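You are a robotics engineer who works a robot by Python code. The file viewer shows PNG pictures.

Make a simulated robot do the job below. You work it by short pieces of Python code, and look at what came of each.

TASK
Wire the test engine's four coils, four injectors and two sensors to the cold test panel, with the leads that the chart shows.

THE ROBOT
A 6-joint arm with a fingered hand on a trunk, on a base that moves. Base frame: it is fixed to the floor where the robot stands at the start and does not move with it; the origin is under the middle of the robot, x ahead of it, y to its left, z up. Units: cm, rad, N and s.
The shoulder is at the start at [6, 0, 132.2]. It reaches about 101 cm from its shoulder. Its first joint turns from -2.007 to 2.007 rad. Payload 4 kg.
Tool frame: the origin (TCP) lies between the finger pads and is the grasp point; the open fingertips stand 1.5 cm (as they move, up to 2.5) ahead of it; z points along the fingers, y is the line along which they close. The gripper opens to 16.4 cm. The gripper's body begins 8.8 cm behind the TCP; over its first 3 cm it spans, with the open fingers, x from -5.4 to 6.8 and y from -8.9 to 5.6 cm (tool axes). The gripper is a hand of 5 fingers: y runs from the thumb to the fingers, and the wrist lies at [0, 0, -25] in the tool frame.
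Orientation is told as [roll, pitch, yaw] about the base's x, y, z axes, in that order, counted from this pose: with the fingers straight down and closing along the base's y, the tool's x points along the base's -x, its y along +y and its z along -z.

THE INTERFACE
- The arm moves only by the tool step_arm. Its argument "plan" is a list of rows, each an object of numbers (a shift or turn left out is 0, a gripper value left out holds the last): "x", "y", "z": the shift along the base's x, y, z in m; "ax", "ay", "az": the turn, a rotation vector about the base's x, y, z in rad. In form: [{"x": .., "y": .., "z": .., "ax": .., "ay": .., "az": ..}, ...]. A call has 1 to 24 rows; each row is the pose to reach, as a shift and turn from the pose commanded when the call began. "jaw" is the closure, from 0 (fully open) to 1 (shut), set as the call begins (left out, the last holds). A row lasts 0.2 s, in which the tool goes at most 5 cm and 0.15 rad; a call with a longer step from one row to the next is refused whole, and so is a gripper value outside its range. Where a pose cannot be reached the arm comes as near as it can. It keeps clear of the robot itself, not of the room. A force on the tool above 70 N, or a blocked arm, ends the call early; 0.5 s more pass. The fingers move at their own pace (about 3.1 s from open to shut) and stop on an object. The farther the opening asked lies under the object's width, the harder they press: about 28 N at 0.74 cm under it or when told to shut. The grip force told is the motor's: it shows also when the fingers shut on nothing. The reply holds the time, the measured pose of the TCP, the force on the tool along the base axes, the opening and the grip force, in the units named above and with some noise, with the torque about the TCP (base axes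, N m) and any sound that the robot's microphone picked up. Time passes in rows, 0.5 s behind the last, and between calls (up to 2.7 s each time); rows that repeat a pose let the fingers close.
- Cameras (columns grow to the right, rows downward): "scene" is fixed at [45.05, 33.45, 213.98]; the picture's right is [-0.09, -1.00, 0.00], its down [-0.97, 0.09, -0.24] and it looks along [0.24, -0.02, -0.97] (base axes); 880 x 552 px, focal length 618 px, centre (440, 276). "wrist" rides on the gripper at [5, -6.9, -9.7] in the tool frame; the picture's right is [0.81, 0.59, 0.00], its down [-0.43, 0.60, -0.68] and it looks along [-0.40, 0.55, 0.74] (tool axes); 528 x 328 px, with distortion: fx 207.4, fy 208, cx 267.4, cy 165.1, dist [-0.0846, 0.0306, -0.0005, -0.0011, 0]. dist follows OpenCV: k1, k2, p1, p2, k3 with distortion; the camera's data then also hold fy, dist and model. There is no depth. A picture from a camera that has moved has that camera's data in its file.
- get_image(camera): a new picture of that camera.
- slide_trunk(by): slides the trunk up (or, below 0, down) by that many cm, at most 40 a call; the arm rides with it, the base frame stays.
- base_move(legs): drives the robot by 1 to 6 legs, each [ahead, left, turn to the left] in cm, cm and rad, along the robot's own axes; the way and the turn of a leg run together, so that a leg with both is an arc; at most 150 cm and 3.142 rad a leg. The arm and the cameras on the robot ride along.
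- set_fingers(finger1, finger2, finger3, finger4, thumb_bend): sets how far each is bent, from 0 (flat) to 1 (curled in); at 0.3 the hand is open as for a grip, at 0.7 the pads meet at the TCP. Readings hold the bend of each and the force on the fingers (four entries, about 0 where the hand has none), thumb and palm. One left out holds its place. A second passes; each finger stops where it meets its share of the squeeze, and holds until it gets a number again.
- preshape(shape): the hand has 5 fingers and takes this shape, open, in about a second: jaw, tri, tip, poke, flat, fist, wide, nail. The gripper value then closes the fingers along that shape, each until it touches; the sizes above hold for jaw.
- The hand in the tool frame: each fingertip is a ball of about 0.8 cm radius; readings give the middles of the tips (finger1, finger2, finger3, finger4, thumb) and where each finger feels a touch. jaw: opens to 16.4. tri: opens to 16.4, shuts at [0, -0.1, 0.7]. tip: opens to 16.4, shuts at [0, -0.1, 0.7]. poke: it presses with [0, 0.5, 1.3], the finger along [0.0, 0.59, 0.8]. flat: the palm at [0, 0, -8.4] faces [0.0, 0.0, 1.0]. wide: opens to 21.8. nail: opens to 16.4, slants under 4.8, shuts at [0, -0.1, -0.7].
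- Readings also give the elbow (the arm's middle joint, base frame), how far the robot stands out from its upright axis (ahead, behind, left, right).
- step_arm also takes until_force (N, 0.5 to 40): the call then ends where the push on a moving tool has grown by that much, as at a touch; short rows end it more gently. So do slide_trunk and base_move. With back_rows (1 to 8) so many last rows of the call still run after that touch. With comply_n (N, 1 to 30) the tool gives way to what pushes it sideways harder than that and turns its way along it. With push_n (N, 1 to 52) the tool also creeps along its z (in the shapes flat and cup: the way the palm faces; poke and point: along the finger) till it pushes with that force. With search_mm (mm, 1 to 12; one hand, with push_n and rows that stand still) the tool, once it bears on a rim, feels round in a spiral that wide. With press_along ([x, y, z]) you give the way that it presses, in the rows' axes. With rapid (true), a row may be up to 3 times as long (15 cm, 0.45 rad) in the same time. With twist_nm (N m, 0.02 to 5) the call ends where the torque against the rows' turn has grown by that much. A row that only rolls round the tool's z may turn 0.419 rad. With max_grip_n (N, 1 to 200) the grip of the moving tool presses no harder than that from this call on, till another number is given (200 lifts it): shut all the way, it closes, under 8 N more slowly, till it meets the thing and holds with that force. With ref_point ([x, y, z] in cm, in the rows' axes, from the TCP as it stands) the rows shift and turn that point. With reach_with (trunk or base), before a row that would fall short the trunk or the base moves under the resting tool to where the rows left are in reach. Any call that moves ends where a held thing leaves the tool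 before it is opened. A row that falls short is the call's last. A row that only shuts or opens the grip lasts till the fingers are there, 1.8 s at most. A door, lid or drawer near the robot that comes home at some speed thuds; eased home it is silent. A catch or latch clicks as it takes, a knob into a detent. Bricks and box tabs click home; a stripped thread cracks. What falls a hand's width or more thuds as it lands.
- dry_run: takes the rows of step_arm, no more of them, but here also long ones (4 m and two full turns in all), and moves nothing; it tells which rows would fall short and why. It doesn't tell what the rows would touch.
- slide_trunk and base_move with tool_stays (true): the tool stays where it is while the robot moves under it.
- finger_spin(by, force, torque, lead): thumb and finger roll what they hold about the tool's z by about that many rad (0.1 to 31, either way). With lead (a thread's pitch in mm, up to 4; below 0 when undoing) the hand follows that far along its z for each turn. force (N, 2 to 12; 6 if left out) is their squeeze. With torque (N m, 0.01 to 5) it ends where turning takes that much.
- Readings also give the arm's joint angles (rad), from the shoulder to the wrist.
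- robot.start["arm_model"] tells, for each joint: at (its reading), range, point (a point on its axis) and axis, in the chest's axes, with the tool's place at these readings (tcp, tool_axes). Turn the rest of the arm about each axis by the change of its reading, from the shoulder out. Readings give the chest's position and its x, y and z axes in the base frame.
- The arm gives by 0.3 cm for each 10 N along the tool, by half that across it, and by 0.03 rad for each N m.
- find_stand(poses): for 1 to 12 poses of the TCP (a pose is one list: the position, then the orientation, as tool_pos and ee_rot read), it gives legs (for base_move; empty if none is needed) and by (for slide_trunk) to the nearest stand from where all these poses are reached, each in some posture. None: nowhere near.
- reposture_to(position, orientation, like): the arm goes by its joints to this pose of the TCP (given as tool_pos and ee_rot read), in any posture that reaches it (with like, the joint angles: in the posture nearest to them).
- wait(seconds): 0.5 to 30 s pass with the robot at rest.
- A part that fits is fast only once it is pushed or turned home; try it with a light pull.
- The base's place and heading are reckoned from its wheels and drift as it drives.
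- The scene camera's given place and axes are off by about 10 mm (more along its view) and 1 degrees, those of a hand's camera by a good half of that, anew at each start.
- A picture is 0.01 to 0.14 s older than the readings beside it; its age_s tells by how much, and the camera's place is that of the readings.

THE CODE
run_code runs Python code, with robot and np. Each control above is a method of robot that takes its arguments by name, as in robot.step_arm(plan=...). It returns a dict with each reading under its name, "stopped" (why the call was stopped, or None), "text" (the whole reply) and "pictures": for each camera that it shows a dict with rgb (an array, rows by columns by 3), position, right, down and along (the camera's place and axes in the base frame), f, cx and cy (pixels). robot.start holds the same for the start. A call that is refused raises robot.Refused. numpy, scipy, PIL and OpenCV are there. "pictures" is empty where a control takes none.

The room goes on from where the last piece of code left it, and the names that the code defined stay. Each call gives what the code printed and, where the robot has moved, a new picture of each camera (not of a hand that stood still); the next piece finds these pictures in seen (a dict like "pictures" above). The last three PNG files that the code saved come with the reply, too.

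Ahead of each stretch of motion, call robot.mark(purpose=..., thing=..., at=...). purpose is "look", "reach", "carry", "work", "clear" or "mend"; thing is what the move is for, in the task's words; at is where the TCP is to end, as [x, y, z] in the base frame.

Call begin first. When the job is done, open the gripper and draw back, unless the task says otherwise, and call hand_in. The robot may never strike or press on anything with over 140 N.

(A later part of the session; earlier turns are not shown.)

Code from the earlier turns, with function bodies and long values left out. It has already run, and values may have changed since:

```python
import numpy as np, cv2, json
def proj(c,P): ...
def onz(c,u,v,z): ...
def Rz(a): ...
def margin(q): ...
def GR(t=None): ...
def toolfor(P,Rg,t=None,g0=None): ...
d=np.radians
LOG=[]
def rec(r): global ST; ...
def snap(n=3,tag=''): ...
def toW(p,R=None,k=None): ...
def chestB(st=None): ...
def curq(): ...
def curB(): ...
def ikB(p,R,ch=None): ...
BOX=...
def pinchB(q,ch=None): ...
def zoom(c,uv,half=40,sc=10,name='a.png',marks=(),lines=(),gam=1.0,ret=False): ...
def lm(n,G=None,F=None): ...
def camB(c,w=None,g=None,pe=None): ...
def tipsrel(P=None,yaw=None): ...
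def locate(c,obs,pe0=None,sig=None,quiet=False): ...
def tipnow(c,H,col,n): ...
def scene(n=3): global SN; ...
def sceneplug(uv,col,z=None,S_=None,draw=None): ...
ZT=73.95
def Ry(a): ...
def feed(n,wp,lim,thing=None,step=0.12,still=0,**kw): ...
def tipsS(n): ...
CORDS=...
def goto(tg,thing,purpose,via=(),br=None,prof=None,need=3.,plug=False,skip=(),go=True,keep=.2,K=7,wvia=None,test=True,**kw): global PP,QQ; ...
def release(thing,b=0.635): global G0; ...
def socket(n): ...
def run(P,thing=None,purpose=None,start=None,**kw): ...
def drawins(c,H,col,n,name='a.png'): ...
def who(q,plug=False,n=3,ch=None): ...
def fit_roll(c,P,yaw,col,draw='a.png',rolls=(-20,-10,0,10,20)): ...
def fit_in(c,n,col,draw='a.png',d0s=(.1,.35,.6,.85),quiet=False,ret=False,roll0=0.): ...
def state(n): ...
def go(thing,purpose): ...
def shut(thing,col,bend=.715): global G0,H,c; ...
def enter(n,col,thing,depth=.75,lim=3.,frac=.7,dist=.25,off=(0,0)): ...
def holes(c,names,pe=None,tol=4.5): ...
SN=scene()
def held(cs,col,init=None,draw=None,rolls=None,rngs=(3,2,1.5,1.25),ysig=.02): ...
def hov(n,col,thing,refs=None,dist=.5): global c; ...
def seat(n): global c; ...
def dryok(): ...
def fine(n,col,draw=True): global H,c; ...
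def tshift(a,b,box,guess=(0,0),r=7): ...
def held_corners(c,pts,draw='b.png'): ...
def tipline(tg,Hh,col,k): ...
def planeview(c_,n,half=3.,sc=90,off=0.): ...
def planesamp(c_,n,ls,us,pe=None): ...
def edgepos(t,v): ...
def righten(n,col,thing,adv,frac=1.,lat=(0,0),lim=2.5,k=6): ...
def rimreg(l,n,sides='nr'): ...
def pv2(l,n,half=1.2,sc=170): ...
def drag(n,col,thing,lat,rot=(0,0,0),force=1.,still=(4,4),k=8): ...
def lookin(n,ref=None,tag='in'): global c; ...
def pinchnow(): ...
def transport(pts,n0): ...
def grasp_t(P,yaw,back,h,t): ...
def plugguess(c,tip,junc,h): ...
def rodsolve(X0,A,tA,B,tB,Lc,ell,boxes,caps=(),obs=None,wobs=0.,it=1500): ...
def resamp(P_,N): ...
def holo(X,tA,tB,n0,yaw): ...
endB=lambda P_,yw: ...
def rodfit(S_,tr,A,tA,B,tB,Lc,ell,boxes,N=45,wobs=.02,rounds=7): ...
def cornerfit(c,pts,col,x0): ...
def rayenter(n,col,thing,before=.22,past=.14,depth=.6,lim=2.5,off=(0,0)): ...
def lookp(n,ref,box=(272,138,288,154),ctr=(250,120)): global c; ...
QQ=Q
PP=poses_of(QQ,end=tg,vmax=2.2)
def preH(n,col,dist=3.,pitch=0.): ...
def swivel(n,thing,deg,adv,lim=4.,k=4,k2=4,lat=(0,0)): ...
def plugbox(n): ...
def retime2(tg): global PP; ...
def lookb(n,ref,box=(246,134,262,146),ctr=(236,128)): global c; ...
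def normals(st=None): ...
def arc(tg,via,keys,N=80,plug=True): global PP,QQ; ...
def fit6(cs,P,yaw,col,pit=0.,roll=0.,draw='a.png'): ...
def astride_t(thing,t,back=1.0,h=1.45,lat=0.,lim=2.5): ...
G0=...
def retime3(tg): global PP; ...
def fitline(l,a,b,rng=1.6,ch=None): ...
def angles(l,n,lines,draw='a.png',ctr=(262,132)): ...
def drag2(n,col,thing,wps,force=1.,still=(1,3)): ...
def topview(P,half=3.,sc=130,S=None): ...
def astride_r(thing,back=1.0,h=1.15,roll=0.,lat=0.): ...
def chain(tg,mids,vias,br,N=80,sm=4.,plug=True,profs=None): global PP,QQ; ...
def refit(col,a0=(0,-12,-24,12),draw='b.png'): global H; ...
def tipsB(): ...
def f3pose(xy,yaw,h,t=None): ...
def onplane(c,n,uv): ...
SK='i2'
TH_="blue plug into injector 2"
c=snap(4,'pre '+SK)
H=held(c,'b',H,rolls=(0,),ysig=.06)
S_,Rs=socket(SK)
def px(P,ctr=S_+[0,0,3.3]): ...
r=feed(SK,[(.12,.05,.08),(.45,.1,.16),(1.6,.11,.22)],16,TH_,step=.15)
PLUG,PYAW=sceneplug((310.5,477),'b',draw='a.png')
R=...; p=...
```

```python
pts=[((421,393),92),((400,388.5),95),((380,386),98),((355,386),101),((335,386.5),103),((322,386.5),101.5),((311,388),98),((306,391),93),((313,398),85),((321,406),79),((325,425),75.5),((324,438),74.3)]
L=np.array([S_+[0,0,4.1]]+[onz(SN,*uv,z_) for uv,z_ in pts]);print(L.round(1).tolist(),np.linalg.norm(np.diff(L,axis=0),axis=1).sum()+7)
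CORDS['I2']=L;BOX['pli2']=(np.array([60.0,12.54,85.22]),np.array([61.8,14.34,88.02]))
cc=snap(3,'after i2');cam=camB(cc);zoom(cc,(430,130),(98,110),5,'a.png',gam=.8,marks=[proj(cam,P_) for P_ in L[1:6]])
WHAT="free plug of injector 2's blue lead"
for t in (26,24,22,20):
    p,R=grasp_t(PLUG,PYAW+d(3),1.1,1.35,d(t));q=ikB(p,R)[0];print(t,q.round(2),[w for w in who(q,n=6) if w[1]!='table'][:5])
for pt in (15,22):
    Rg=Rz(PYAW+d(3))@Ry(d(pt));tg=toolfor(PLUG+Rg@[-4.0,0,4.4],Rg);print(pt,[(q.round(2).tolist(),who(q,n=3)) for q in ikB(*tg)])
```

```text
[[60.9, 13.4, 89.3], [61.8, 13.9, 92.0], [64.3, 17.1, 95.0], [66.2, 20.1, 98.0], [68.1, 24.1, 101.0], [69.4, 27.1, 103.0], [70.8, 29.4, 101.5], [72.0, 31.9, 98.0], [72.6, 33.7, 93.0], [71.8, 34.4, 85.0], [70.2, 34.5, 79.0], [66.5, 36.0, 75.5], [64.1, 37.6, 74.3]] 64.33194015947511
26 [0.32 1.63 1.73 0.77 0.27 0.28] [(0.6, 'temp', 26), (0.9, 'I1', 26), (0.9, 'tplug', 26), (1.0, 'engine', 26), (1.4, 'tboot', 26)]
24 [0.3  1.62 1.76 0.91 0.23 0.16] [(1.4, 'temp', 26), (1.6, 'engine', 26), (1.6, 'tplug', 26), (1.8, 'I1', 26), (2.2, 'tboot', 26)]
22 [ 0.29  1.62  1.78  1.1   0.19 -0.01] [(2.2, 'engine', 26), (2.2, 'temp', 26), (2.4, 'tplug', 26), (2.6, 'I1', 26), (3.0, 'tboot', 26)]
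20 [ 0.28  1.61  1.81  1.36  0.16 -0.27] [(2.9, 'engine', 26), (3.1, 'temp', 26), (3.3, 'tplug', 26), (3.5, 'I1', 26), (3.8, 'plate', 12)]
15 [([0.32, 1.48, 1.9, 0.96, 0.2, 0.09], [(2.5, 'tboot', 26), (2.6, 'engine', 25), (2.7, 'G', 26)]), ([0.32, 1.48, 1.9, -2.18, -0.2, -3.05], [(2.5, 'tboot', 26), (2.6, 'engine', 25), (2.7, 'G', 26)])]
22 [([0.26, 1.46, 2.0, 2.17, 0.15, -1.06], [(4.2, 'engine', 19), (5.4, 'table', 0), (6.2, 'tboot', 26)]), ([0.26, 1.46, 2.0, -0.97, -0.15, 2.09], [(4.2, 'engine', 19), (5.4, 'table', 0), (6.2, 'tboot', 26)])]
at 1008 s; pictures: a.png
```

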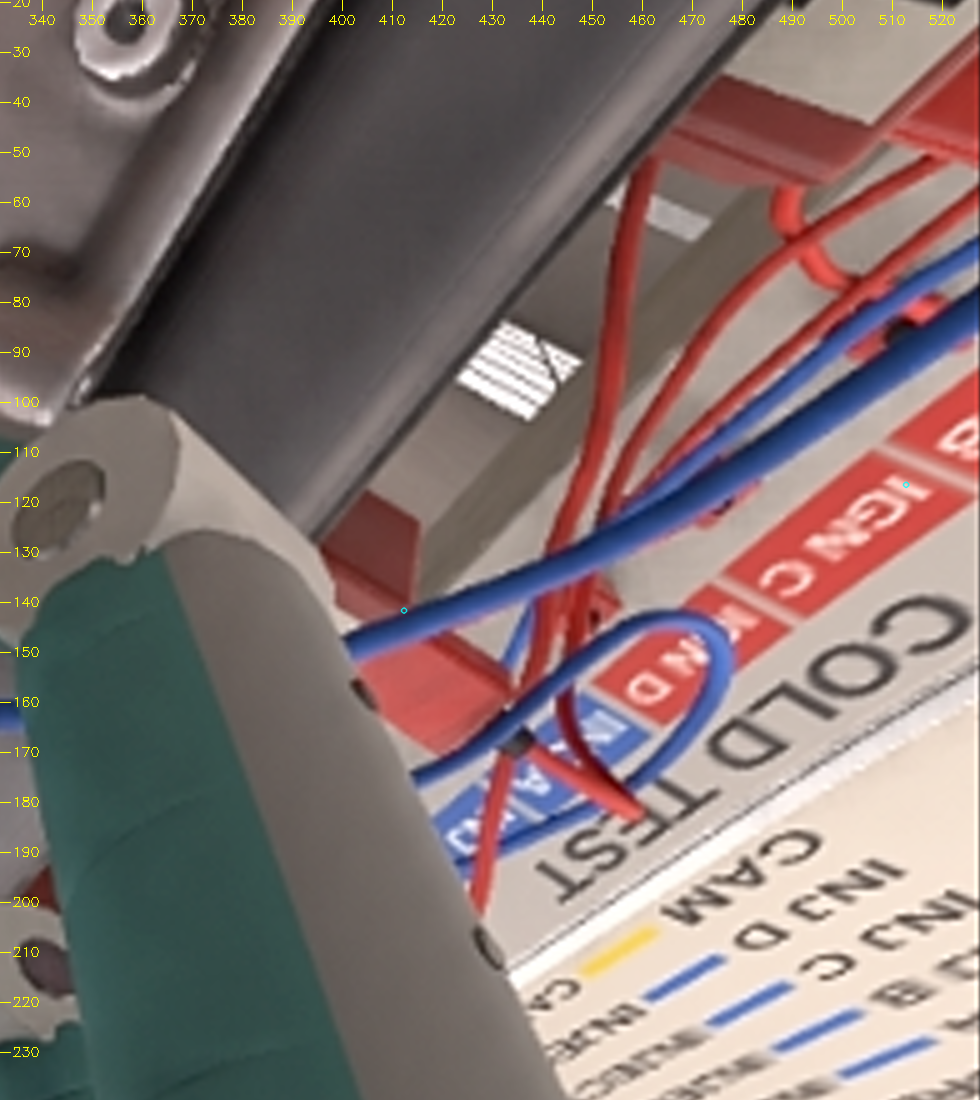

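```python
Rg=Rz(PYAW+d(2))@Ry(d(17));tg=toolfor(PLUG+Rg@[-3.8,0,4.2],Rg);print(PLUG+Rg@[-3.8,0,4.2],[(q.round(2).tolist(),who(q,n=2)) for q in ikB(*tg)])
p0=pinchnow();print(p0.round(1),curq().round(2))
for via,prof in [([[57.8,13.5,89.6],[56.5,15,95],[57,26,100],[57.5,39,94]],[(.14,0.0),(.5,.5),(.85,.97)]),([[57.8,13.5,89.6],[56.5,15,95],[56,26,98],[56,40,91]],[(.14,0.02),(.5,.6),(.85,.97)])]:
    goto(tg,WHAT,"reach",via=via,br=0,prof=prof,test=False,need=3.2,keep=.4)
    print([pinchB(q,chestB()).round(1).tolist() for q in QQ[:12:2]]);print([who(QQ[i],n=1)[0] for i in range(0,len(QQ),5)]);print(QQ[::10,3:].round(2).tolist())
```

```text
[59.67 41.98 79.88] [([0.3, 1.48, 1.93, 1.27, 0.16, -0.18], [(3.1, 'engine', 19), (3.5, 'tboot', 26)]), ([0.3, 1.48, 1.93, -1.87, -0.16, 2.96], [(3.1, 'engine', 19), (3.5, 'tboot', 26)])]
[61.1 13.3 89. ] [ 1.52  1.48  1.86  1.78  0.95 -2.75]
min clear 0.54 at 0 (sphere 0), margin 0.16, min|j6| 0.16, rows 16
[61, 13, 89]:0.5 [58, 13, 91]:1.6 [58, 14, 96]:3.1 [58, 21, 99]:3.2 [58, 28, 100]:3.1 [57, 35, 97]:3.4 [58, 39, 93]:5.0 [58, 41, 87]:3.2 [60, 42, 80]:3.1
[ 1.52  1.48  1.86  1.78  0.95 -2.75] -> [ 0.3   1.48  1.93  1.27  0.16 -0.18] turn [1.6, 1.45]
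[[61.0, 13.3, 88.9], [60.1, 13.2, 89.4], [59.2, 13.1, 89.7], [58.5, 13.0, 89.9], [58.0, 12.8, 90.2], [57.7, 12.8, 90.9]]
[(0.5, 'pli2', 0), (1.6, 'pli2', 0), (2.6, 'I2', 0), (3.3, 'B4', 23), (3.1, 'B4', 23), (3.2, 'B4', 23), (4.3, 'B4', 17), (3.9, 'B4', 17), (3.1, 'B4', 21), (3.4, 'B4', 21), (4.2, 'B4', 21), (5.1, 'B4', 21), (5.7, 'engine', 12), (5.0, 'engine', 13), (3.9, 'engine', 19), (3.2, 'engine', 19), (3.1, 'engine', 19)]
[[1.78, 0.95, -2.75], [1.56, 0.67, -2.32], [1.39, 0.48, -1.9], [1.3, 0.31, -1.48], [1.29, 0.2, -1.17], [1.29, 0.17, -0.86], [1.28, 0.16, -0.55], [1.28, 0.17, -0.37], [1.27, 0.16, -0.18]]
min clear 0.54 at 0 (sphere 0), margin 0.20, min|j6| 0.13, rows 16
[61, 13, 89]:0.5 [58, 13, 91]:1.6 [57, 14, 95]:3.1 [58, 21, 97]:3.2 [57, 28, 98]:3.1 [56, 35, 95]:3.2 [56, 40, 91]:4.3 [57, 41, 86]:3.3 [60, 42, 80]:3.1
[ 1.52  1.48  1.86  1.78  0.95 -2.75] -> [ 0.3   1.48  1.93  1.27  0.16 -0.18] turn [1.62, 1.45]
[[61.0, 13.3, 88.9], [60.1, 13.2, 89.3], [59.2, 13.1, 89.7], [58.5, 13.0, 89.9], [58.0, 12.8, 90.2], [57.7, 12.8, 90.8]]
[(0.5, 'pli2', 0), (1.6, 'I2', 0), (2.6, 'I2', 0), (3.3, 'B4', 23), (3.2, 'B4', 23), (3.2, 'B4', 23), (4.4, 'B4', 17), (3.9, 'B4', 17), (3.1, 'B4', 21), (3.2, 'B4', 21), (3.6, 'B4', 21), (4.3, 'B4', 21), (4.7, 'B4', 21), (5.3, 'engine', 19), (3.8, 'engine', 19), (3.3, 'engine', 19), (3.1, 'engine', 19)]
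[[1.78, 0.95, -2.75], [1.55, 0.67, -2.31], [1.38, 0.46, -1.88], [1.3, 0.27, -1.47], [1.29, 0.16, -1.16], [1.29, 0.13, -0.84], [1.28, 0.14, -0.56], [1.28, 0.16, -0.37], [1.27, 0.16, -0.18]]
at 1008 s; pictures: none, as the robot has not moved
```

```python
goto(tg,WHAT,"reach",via=[[57.8,13.5,89.6],[56.5,15,95],[57,26,100],[57.5,39,94]],br=0,prof=[(.14,0.0),(.5,.5),(.85,.97)],test=False,need=3.2,keep=.4,vmax=3.2,wmax=.11)
r=go(WHAT,"reach");print(ST['wrist_force']);c=snap(4,'look P2b');PLUG,PYAW,rl=fit_roll(c,PLUG,PYAW,'b',draw='a.png',rolls=(-20,-10,0,10,20));zoom(c,(264,125),(70,50),7,'b.png',gam=.8)
```

```text
min clear 0.54 at 0 (sphere 0), margin 0.16, min|j6| 0.16, rows 16
[61, 13, 89]:0.5 [58, 13, 91]:1.6 [58, 14, 96]:3.1 [58, 21, 99]:3.2 [58, 28, 100]:3.1 [57, 35, 97]:3.4 [58, 39, 93]:5.0 [58, 41, 87]:3.2 [60, 42, 80]:3.1
[ 1.52  1.48  1.86  1.78  0.95 -2.75] -> [ 0.3   1.48  1.93  1.27  0.16 -0.18] turn [1.6, 1.45]
at [ 0.31  1.47  1.93  1.28  0.16 -0.21] off [0.17 0.05 0.07] fingers 0.0 0.1 []
[-0.7, 0.0, -0.1]
fit [57.99 43.52] yaw,roll [127.6   3. ] score 53
at 1014 s; pictures: scene, wrist, a.png, b.png
```

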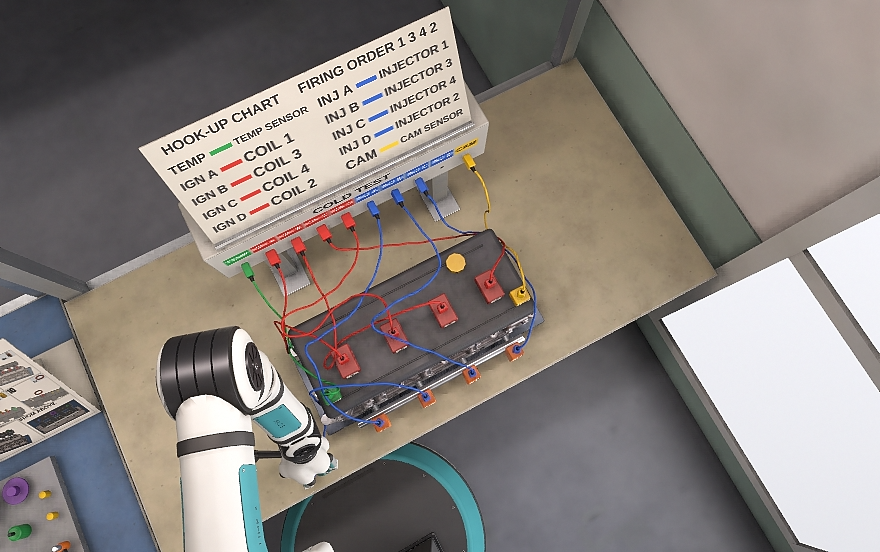

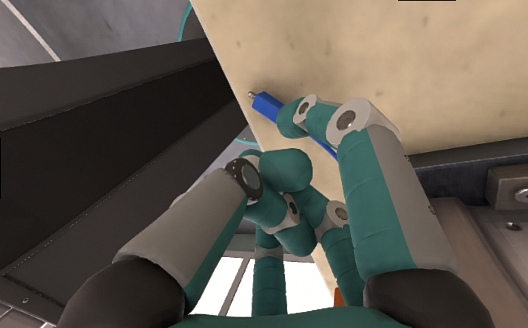

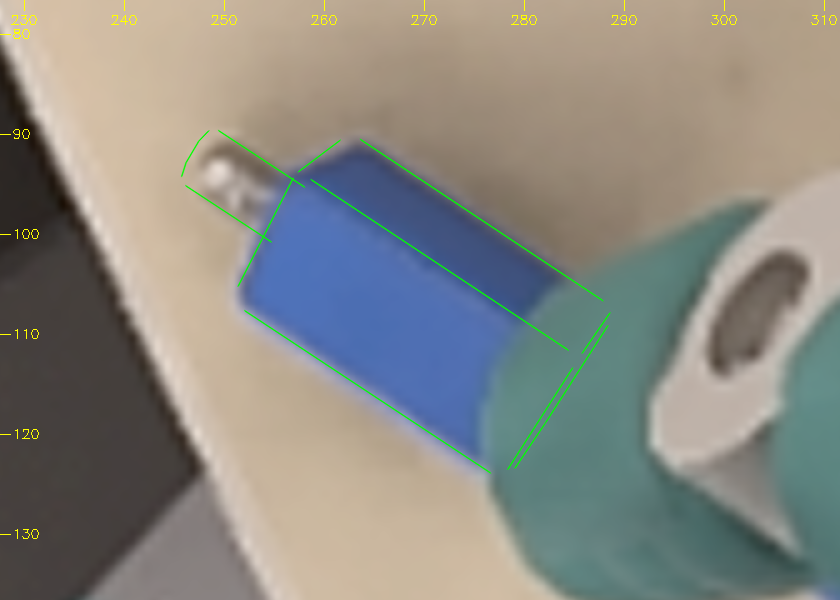

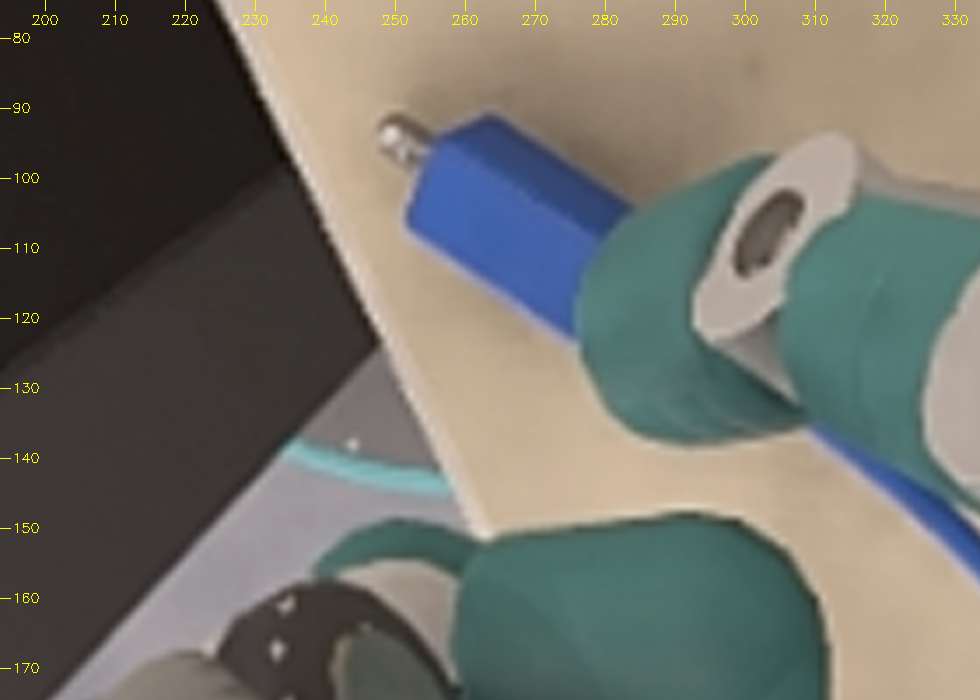

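```python
import io,contextlib
for pit_,z_ in ((0,.79),(8,1.0),(15,1.15),(22,1.3)):
  for r_ in (-10,0):
    x=fit6([c],np.array([58.0,43.55,ZT+z_]),d(133),'b',pit=d(pit_),roll=d(r_),draw=None)
x=fit6([c],np.array([58.0,43.55,ZT+1.0]),d(133),'b',pit=d(10),roll=d(-5),draw='a.png')
cam=camB(c)
# cord: triangulate with the scene picture taken before the arm came
for uv in [(309,135),(320,144),(334,157)]:
    out=[]
    for z_ in (.2,.8,1.4,2.0,2.6): out.append(onz(cam,*uv,ZT+z_)[:2].round(1).tolist())
    print(uv,out)
print([onz(SN,*uv,ZT+1.2).round(1) for uv in[(314,467),(317,460),(320,453),(324,438)]])
```

```text
centre [57.88 43.48] height 0.59 roll,pitch,yaw [  1.6  10.7 132.9]
centre [57.88 43.48] height 0.59 roll,pitch,yaw [  1.6  10.7 133. ]
centre [57.93 43.49] height 0.69 roll,pitch,yaw [  2.1  10.7 133. ]
centre [57.93 43.49] height 0.69 roll,pitch,yaw [  2.1  10.7 133. ]
centre [57.97 43.51] height 0.76 roll,pitch,yaw [  2.6  10.7 133. ]
centre [57.97 43.5 ] height 0.76 roll,pitch,yaw [  2.6  10.6 132.9]
centre [58.01 43.52] height 0.84 roll,pitch,yaw [  3.2  10.5 132.9]
centre [58.01 43.52] height 0.84 roll,pitch,yaw [  3.2  10.6 133. ]
centre [57.93 43.49] height 0.69 roll,pitch,yaw [  2.1  10.7 133. ]
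(309, 135) [[60.2, 39.9], [60.4, 40.2], [60.6, 40.4], [60.7, 40.7], [60.9, 41.0]]
(320, 144) [[60.9, 38.8], [61.0, 39.1], [61.2, 39.4], [61.4, 39.7], [61.5, 40.0]]
(334, 157) [[61.7, 37.2], [61.9, 37.6], [62.0, 37.9], [62.1, 38.3], [62.3, 38.7]]
[array([59.5, 42. , 75.2]), array([60.5, 40.8, 75.2]), array([61.6, 39.6, 75.2]), array([64.1, 37.4, 75.2])]
at 1014 s; pictures: a.png
```

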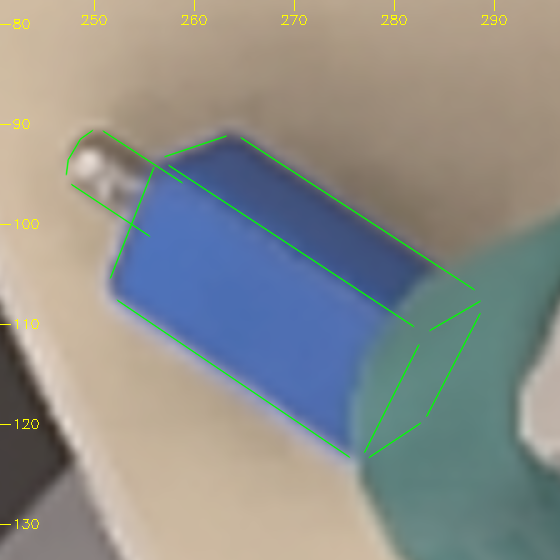

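```python
PLUG=np.array([58.1,43.55,ZT+1.04]);PYAW=d(133)
q=astride_t(WHAT,d(21),back=1.12,h=1.42)
c=snap(4,'astride P2b');x=fit6([c,LOG[-2]],PLUG,PYAW,'b',pit=d(10.7),roll=d(2),draw='a.png')
PLUG=x[:3].copy();PYAW=x[5];q=tipsrel()
```

```text
path clear [3.1, 2.7, 2.6, 2.5, 2.1]
tips f1,f3 (fwd,left,above table) [[-1.14, -1.92, 1.21], [-1.26, 2.44, 1.28]]
[0.1, 0.1, 0.0, 0.1, 0.0, 0.0] [-0.2  1.  -0.1]
centre [58.1  43.46] height 0.93 roll,pitch,yaw [  4.5   9.2 132. ]
tips f1,f3 (fwd,left,above table) [[-1.03, -2.0, 1.21], [-1.23, 2.36, 1.28]]
at 1015 s; pictures: scene, wrist, a.png
```

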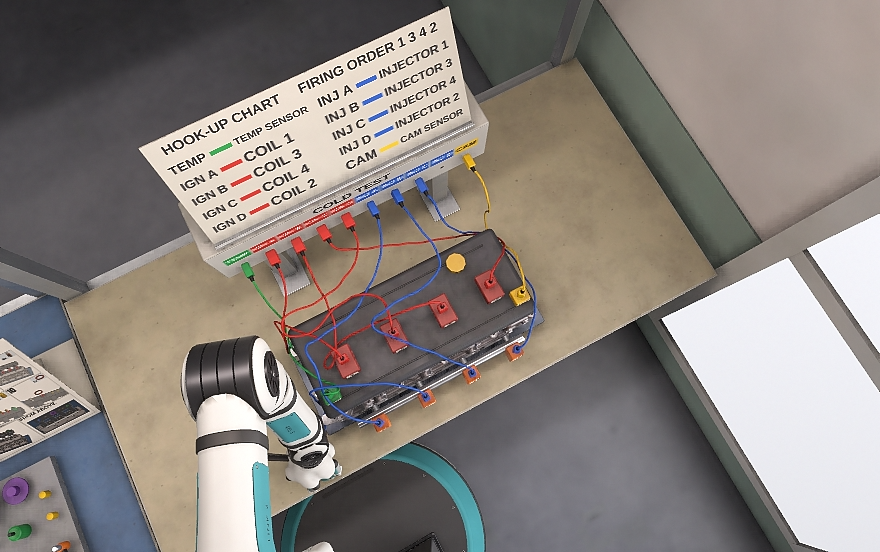

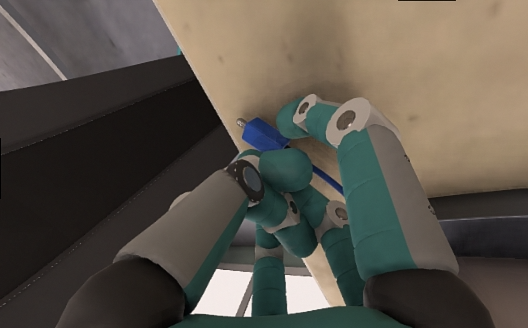

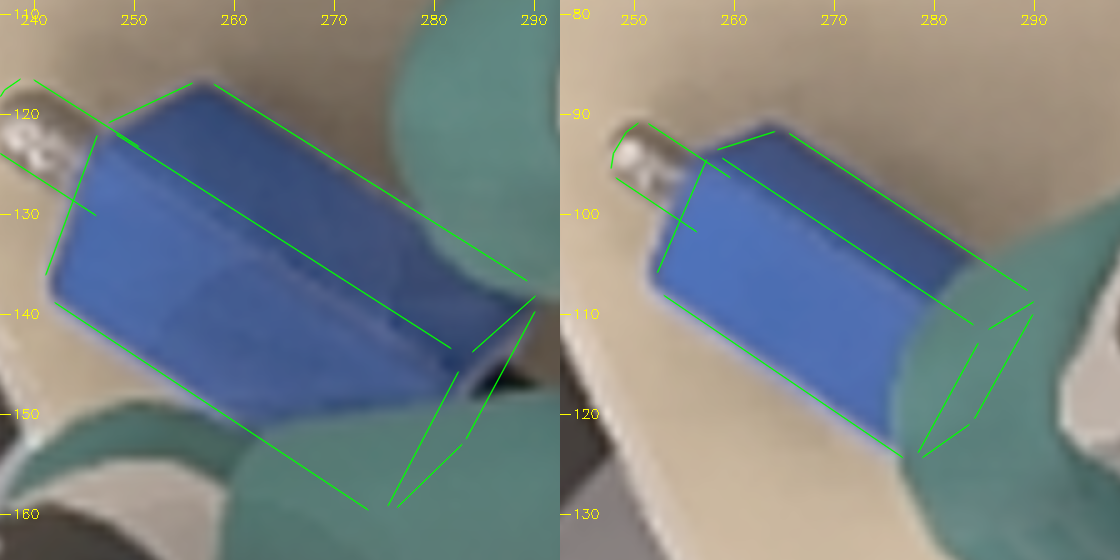

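```python
shut(WHAT,'b');print(normals());refit('b',a0=(0,-6,6),draw='a.png');print(ST['wrist_force'],ST['finger forces'])
```

```text
bend [0.66, 0.66] fingers [4.8, 0.0, 4.8, 0.0]
tips f1,f3 (fwd,left,above table) [[-0.65, -1.02, 1.16], [-0.66, 1.55, 1.11]]
held: centre [1.11 0.   0.04] roll,pitch,yaw [-0.1 -3.7  0.2] sd [2.  2.4 1.5] tip [3.4  0.01 0.19] score 38
([[0.0, 0.51, -0.02], [-0.06, -0.58, -0.15]], np.float64(2.56))
held: centre [ 1.23  0.2  -0.22] roll,pitch,yaw [ 0.2 -5.8 -1.4] tip [3.52 0.14 0.01] score 40
[0.7, 0.1, 0.6] [4.8, 0.0, 4.8, 0.0, 0.0, 0.0]
at 1016 s; pictures: scene, wrist, a.png
```

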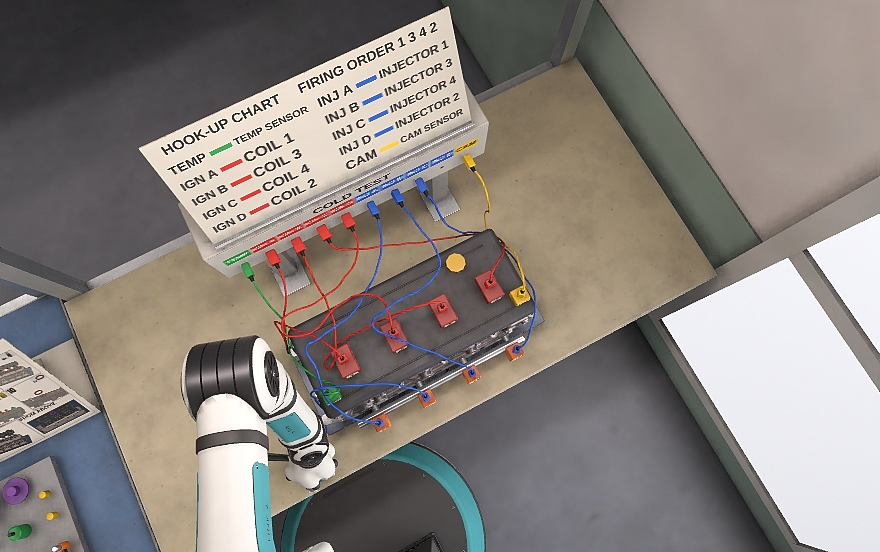

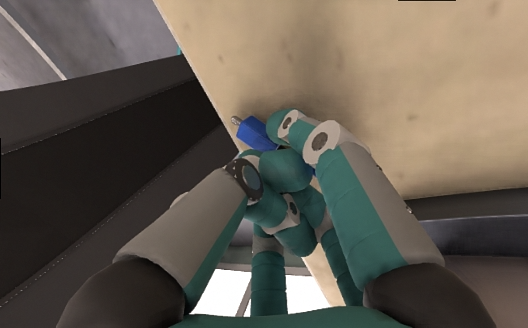

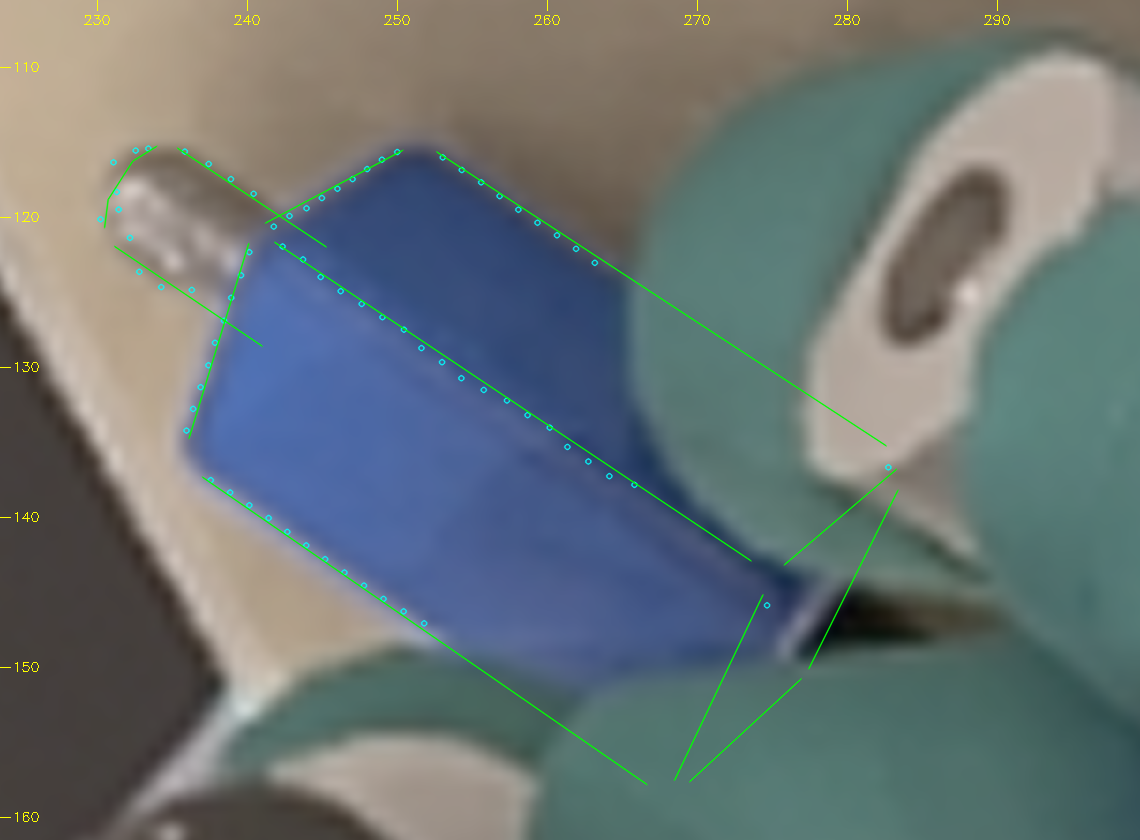

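```python
SK='pINJD';TH_="blue plug of injector 2's lead into INJ D";tg=preH(SK,'b',3.)
Rg=curB()[1]@GR();y0=np.degrees(np.arctan2(Rg[1,0],Rg[0,0]));pt0=np.degrees(-np.arcsin(Rg[2,0]));r0=np.degrees(np.arctan2(Rg[2,1],Rg[2,2]));Rg1=tg[1]@GR();y1=np.degrees(np.arctan2(Rg1[1,0],Rg1[0,0]));pt1=np.degrees(-np.arcsin(Rg1[2,0]));r1=np.degrees(np.arctan2(Rg1[2,1],Rg1[2,2]));print(y0,pt0,r0,y1,pt1,r1)
S_,Rs=socket(SK);print([(q.round(2).tolist(),round(margin(q),2)) for q in ikB(*tg)],[(q.round(2).tolist(),round(margin(q),2),who(q,n=3)) for q in ikB(*toolfor(S_+Rs@[-2.8,0,0],Rs))][:1])
p0=pinchnow();I2=CORDS.pop('I2')
via=[p0+[0,2,4],[61,51,87],[68,56,101],[74,52,118],[76,40,131],[78,24,137],[81,6,136],[86,-7,128],[89.5,-9.5,117]]
arc(tg,via,[(0,y0,pt0,r0),(.06,y0-2,pt0-1,0),(.2,105,8,0),(.36,78,-12,0),(.52,58,-28,0),(.68,20,-30,0),(.84,-6,-18,0),(1,y1,pt1,r1)])
print(QQ[::8].round(2));print([round(float(np.linalg.norm(pinchB(q,chestB())-[60.9,13.4,89.3])),1) for q in QQ[::8]]);print([who(q,plug=True,n=2)[:2] for q in QQ[:16:3]])
```

```text
132.968030287154 16.11543765388264 -0.5832056313564826 1.3885476996935096 5.8176311518485395 -0.08936899219865413
[([0.96, 1.27, 1.03, 0.77, 0.66, 2.23], 0.75), ([0.96, 1.27, 1.03, -2.38, -0.66, -0.91], 0.49)] [([0.94, 1.33, 0.96, 0.93, 0.64, 2.14], 0.77, [(0.8, 'B4', 5), (1.1, 'Y', 1), (2.3, 'panel', 0)])]
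min clear -0.17 at 0 (sphere 27), margin 0.03, min|j6| 0.18, rows 35
[58, 43, 75]:-0.2 [60, 49, 85]:4.6 [66, 55, 96]:11.5 [72, 55, 110]:15.0 [75, 49, 123]:18.8 [76, 37, 133]:23.4 [78, 23, 137]:25.1 [81, 8, 136]:21.0 [85, -5, 130]:12.5 [89, -9, 119]:4.3 [91, -10, 105]:1.7
[ 0.33  1.62  1.81  1.38  0.18 -0.27] -> [0.96 1.27 1.03 0.77 0.66 2.23] end err [-0. -0. -0.] 0.0 35 rows; margins [0.76, 0.5, 0.32, 0.22, 0.17, 0.08, 0.07, 0.24, 0.58, 0.76, 0.75]
[[ 0.33  1.62  1.81  1.38  0.18 -0.27]
 [ 0.14  1.36  2.06  1.55  0.29 -0.14]
 [ 0.06  1.02  2.24  1.49  0.48  0.36]
 [ 0.23  0.68  2.35  1.29  0.74  0.78]
 [ 0.49  0.41  2.4   1.18  1.04  1.01]
 [ 0.82  0.33  2.28  1.09  1.33  1.15]
 [ 1.05  0.33  2.15  1.19  1.34  1.3 ]
 [ 1.16  0.44  2.    1.41  1.17  1.39]
 [ 1.12  0.64  1.75  1.53  0.84  1.54]
 [ 1.04  0.93  1.45  1.34  0.65  1.77]
 [ 0.96  1.27  1.03  0.77  0.66  2.23]]
[32.9, 36.3, 42.8, 47.5, 51.0, 51.8, 51.6, 51.1, 51.1, 46.7, 41.2]
[[(-0.2, 'table', 27), (2.0, 'engine', 26)], [(3.4, 'table', 27), (4.3, 'engine', 25)], [(7.0, 'table', 27), (7.3, 'engine', 19)], [(9.6, 'engine', 19), (10.5, 'G', 26)], [(11.5, 'B4', 21), (11.5, 'C1', 21)], [(12.6, 'B4', 6), (12.6, 'C1', 6)]]
at 1016 s; pictures: none, as the robot has not moved
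```

```python
via=[p0+[0,2,4],[61,51,87],[68,56,101],[74,52,118],[76.5,41,131.5],[78.5,24,138],[81,6,136.5],[86,-7,128],[89.5,-9.5,117]]
arc(tg,via,[(0,y0,pt0,r0),(.06,y0-2,pt0-1,0),(.2,105,8,0),(.36,78,-10,0),(.52,56,-22,0),(.68,18,-24,0),(.84,-6,-16,0),(1,y1,pt1,r1)])
print(min(margin(q) for q in QQ),dryok()[:60]);pin=[p+R@G0 for p,R in PP];k=int(np.argmin([abs(P_[1]-27) for P_ in pin]))+1;print(k,len(PP),pin[k-1].round(1))
if min(margin(q) for q in QQ)>.08 and dryok().startswith('every row') and k<=24:
    robot.mark(purpose="carry",thing=TH_,at=[float(v) for v in toW(PP[-1][0])])
    r=run(PP[:k]);print(r['wrist_force'],r['finger forces'],normals());c=snap(3,'apex');refit('b',a0=(0,-8),draw=None);scene();zoom(SN,(380,370),(130,90),4,'a.png')
```

```text
min clear -0.17 at 0 (sphere 27), margin 0.13, min|j6| 0.18, rows 35
[58, 43, 75]:-0.2 [60, 49, 85]:4.6 [66, 55, 97]:11.5 [72, 55, 110]:15.1 [75, 49, 124]:18.9 [77, 38, 134]:23.7 [79, 23, 138]:25.1 [81, 8, 137]:21.1 [85, -5, 131]:12.5 [89, -9, 119]:4.3 [91, -10, 105]:1.7
[ 0.33  1.62  1.81  1.38  0.18 -0.27] -> [0.96 1.27 1.03 0.77 0.66 2.23] end err [-0. -0. -0.] 0.0 36 rows; margins [0.76, 0.5, 0.32, 0.21, 0.16, 0.17, 0.17, 0.34, 0.62, 0.77, 0.75]
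0.12729643832827708 every row is in reach
21 36 [ 78.3  25.6 137.9]
[0.2, -0.2, 0.5] [4.5, 0.0, 4.6, 0.1, 0.0, 0.1] ([[-0.05, 0.56, -0.05], [-0.02, -0.55, 0.02]], np.float64(2.42))
held: centre [ 1.19  0.2  -0.18] roll,pitch,yaw [ 0.1 -5.7 -1.8] tip [3.48 0.13 0.05] score 43
at 1022 s; pictures: scene, wrist, a.png
```

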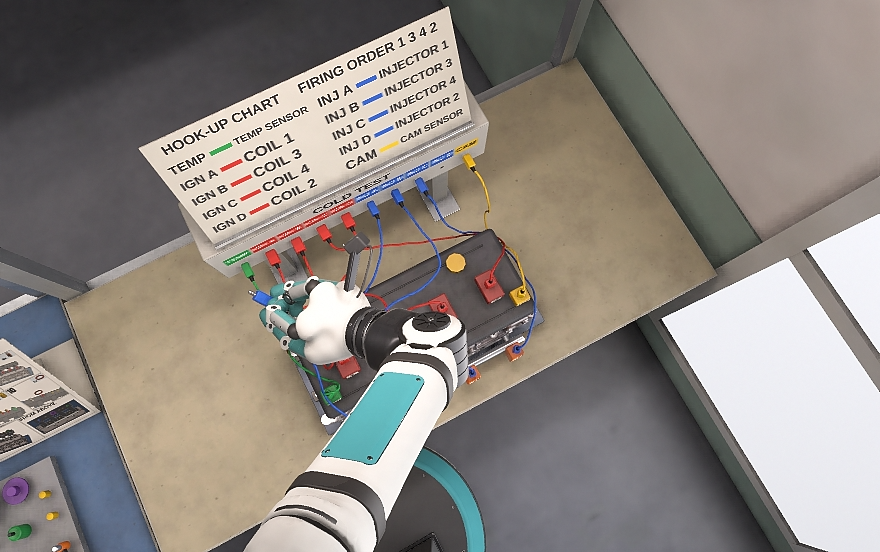

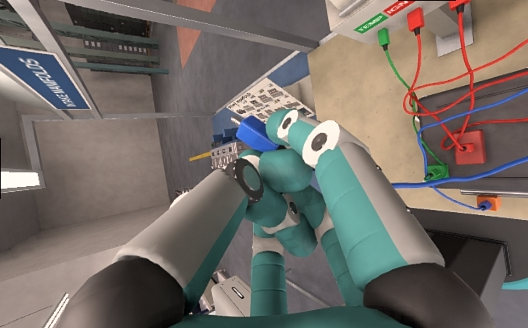

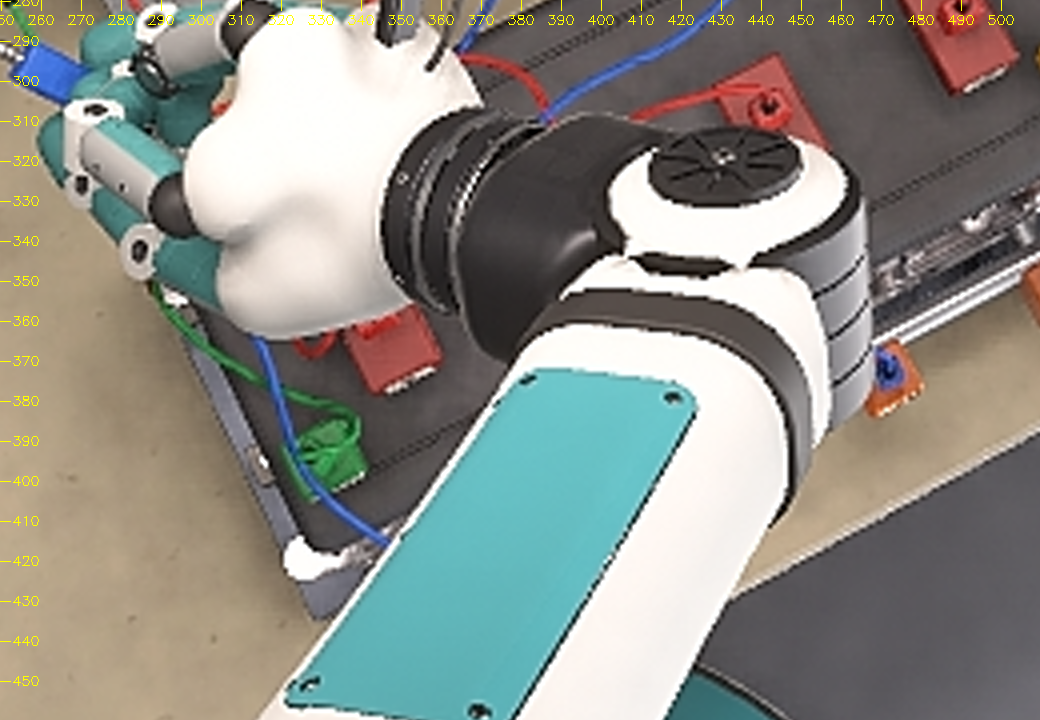

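```python
r=run(PP[k:],TH_,"carry");print(curq().round(2),r['finger forces'],normals())
c=snap(4,'pre '+SK);refit('b',a0=(0,-8,8));ob=holes(c,['pINJD']);zoom(c,(245,115),(70,50),7,'a.png',gam=.8,marks=[proj(camB(c),lm(SK))])
```

```text
[0.96 1.26 1.04 0.76 0.66 2.23] [4.5, 0.0, 4.6, 0.1, 0.0, 0.0] ([[0.02, 0.58, 0.01], [-0.05, -0.49, -0.03]], np.float64(2.42))
held: centre [ 1.22  0.2  -0.22] roll,pitch,yaw [ 0.3 -6.2 -2. ] tip [3.5  0.12 0.03] score 43
pINJD [199.2  98.6] pred [199.   99.1] area 38
at 1026 s; pictures: scene, wrist, b.png, a.png
```

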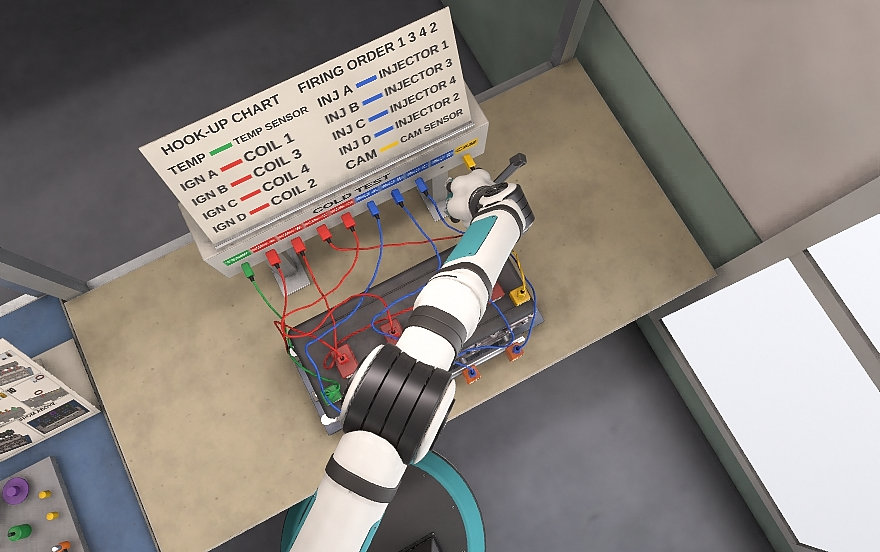

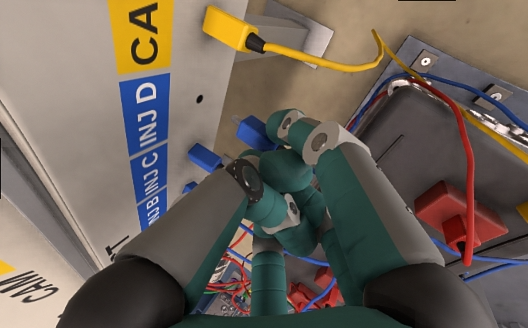

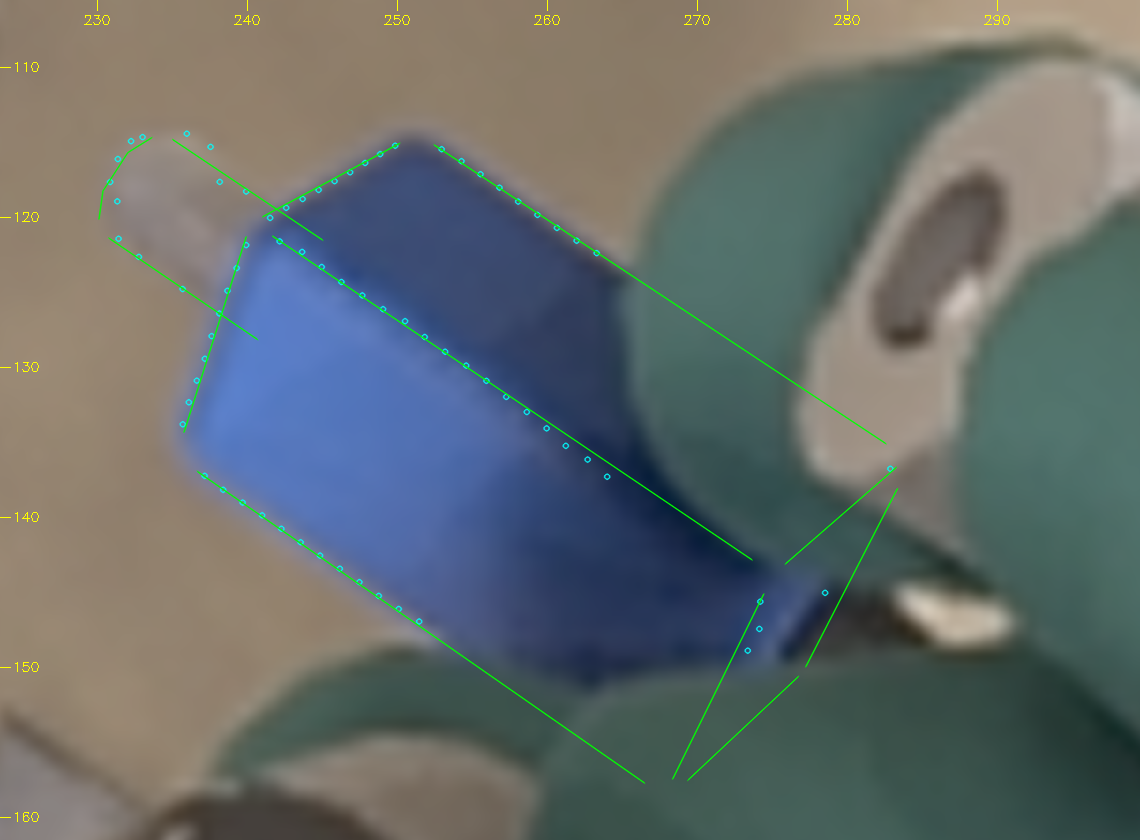

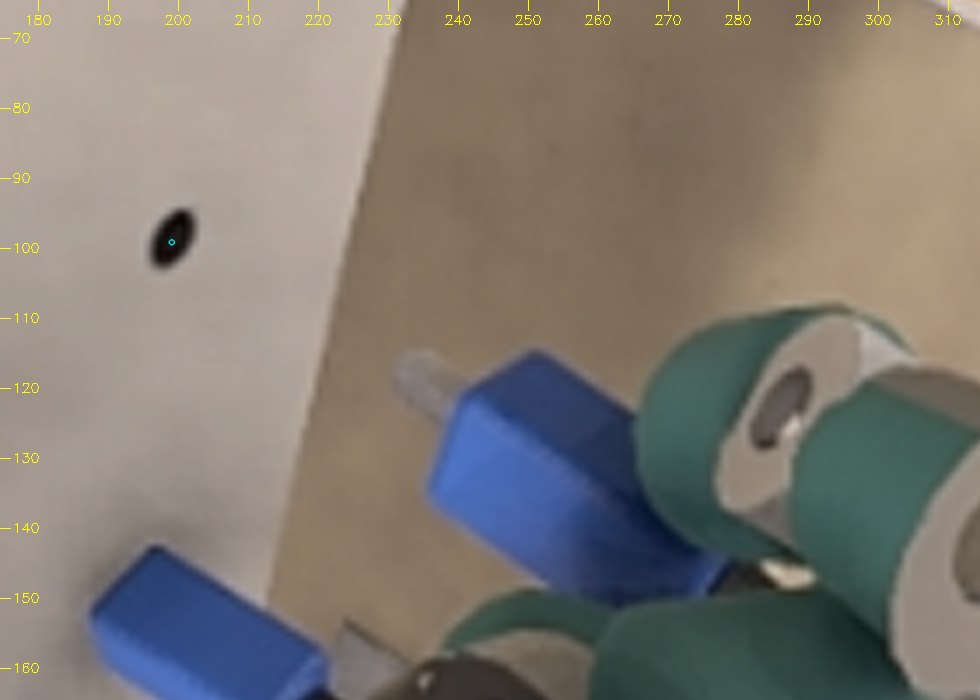

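```python
locate(c,ob);tipnow(c,H,'b',SK)
hov(SK,'b',TH_,[SK],dist=.55);H=held(c,'b',H,rolls=(0,),ysig=.06);tipnow(c,H,'b',SK);drawins(c,H,'b',SK)
```

```text
pose error [-0.01  0.03  0.02] [ 0. -0.  0.] res [-0.  0.]
tip in socket frame (along,left,up) [-3.02 -0.1  -0.15] roll,pitch,yaw [ 0.2 -0.  -0.6]
pINJD [226.9 112.6] pred [228.  112.3] area 29 
tip in socket frame (along,left,up) [-0.64  0.03  0.12] roll,pitch,yaw [ 0.  -0.3 -0.2]
fingers [4.5, 0.1, 4.6, 0.0]
held: centre [ 1.19  0.2  -0.12] roll,pitch,yaw [ 0.7 -6.6 -2.3] tip [3.47 0.11 0.14] score 45
tip in socket frame (along,left,up) [-0.67 -0.03  0.2 ] roll,pitch,yaw [ 0.4 -0.7 -0.5]
at 1028 s; pictures: scene, wrist, a.png
```

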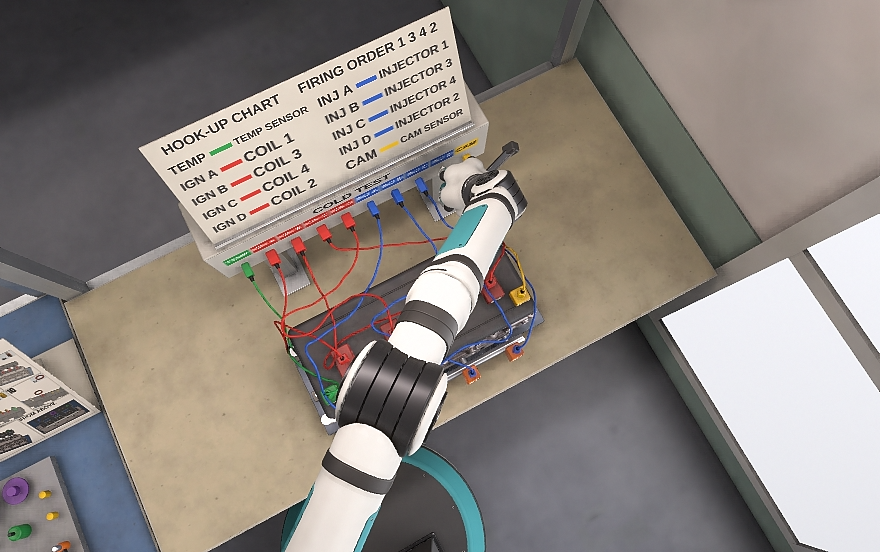

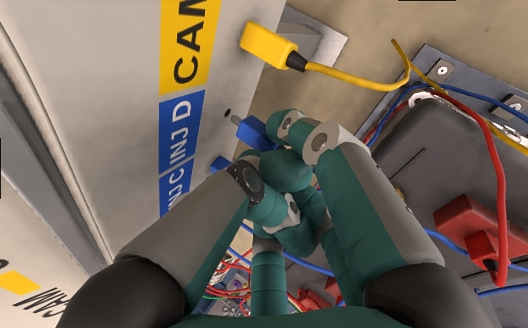

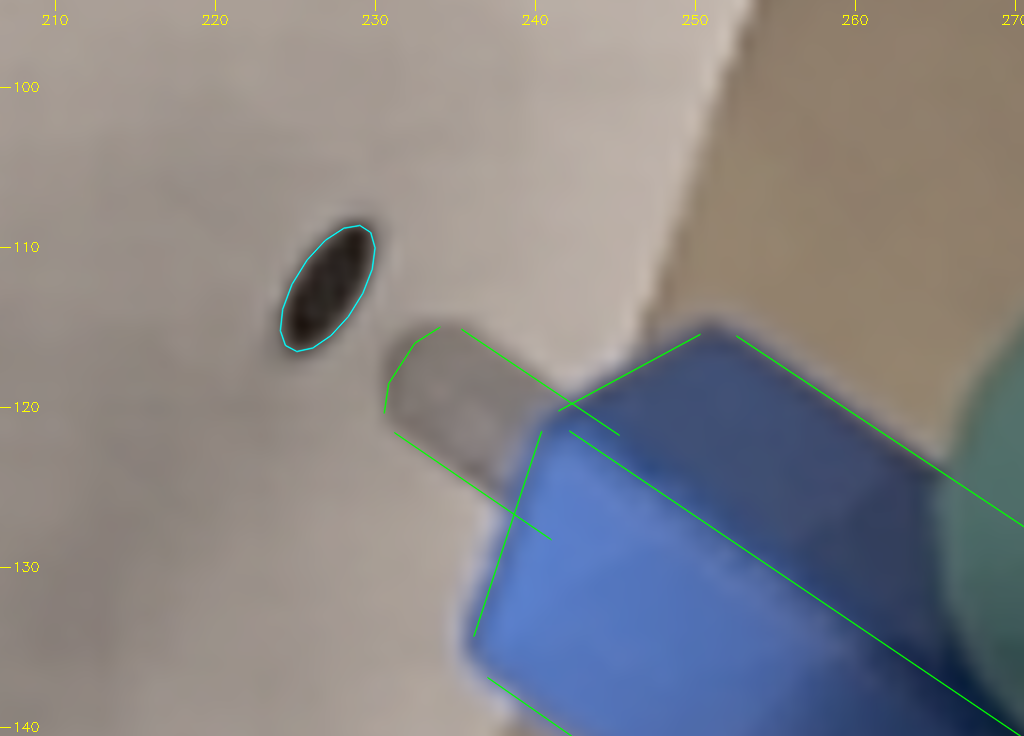

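```python
cfree=c;enter(SK,'b',TH_,depth=.5,lim=2.2,off=(.1,-.03));lookb(SK,cfree,(237,122,258,142),(238,121));print(normals())
```

```text
to target [ 0.57  0.13 -0.06] force [-0.9  0.6 -0.5] fingers [4.3, 4.3] stopped in row 8: the force on the tool 
tip in socket frame (along,left,up) [ 0.32  0.21 -0.04] roll,pitch,yaw [ 0.7 -0.   0.1]
body shift (array([ 2.67, -0.17]), 0.9)
([[-0.03, 0.48, -0.01], [0.01, -0.5, -0.0]], np.float64(2.42))
at 1030 s; pictures: scene, wrist, a.png
```

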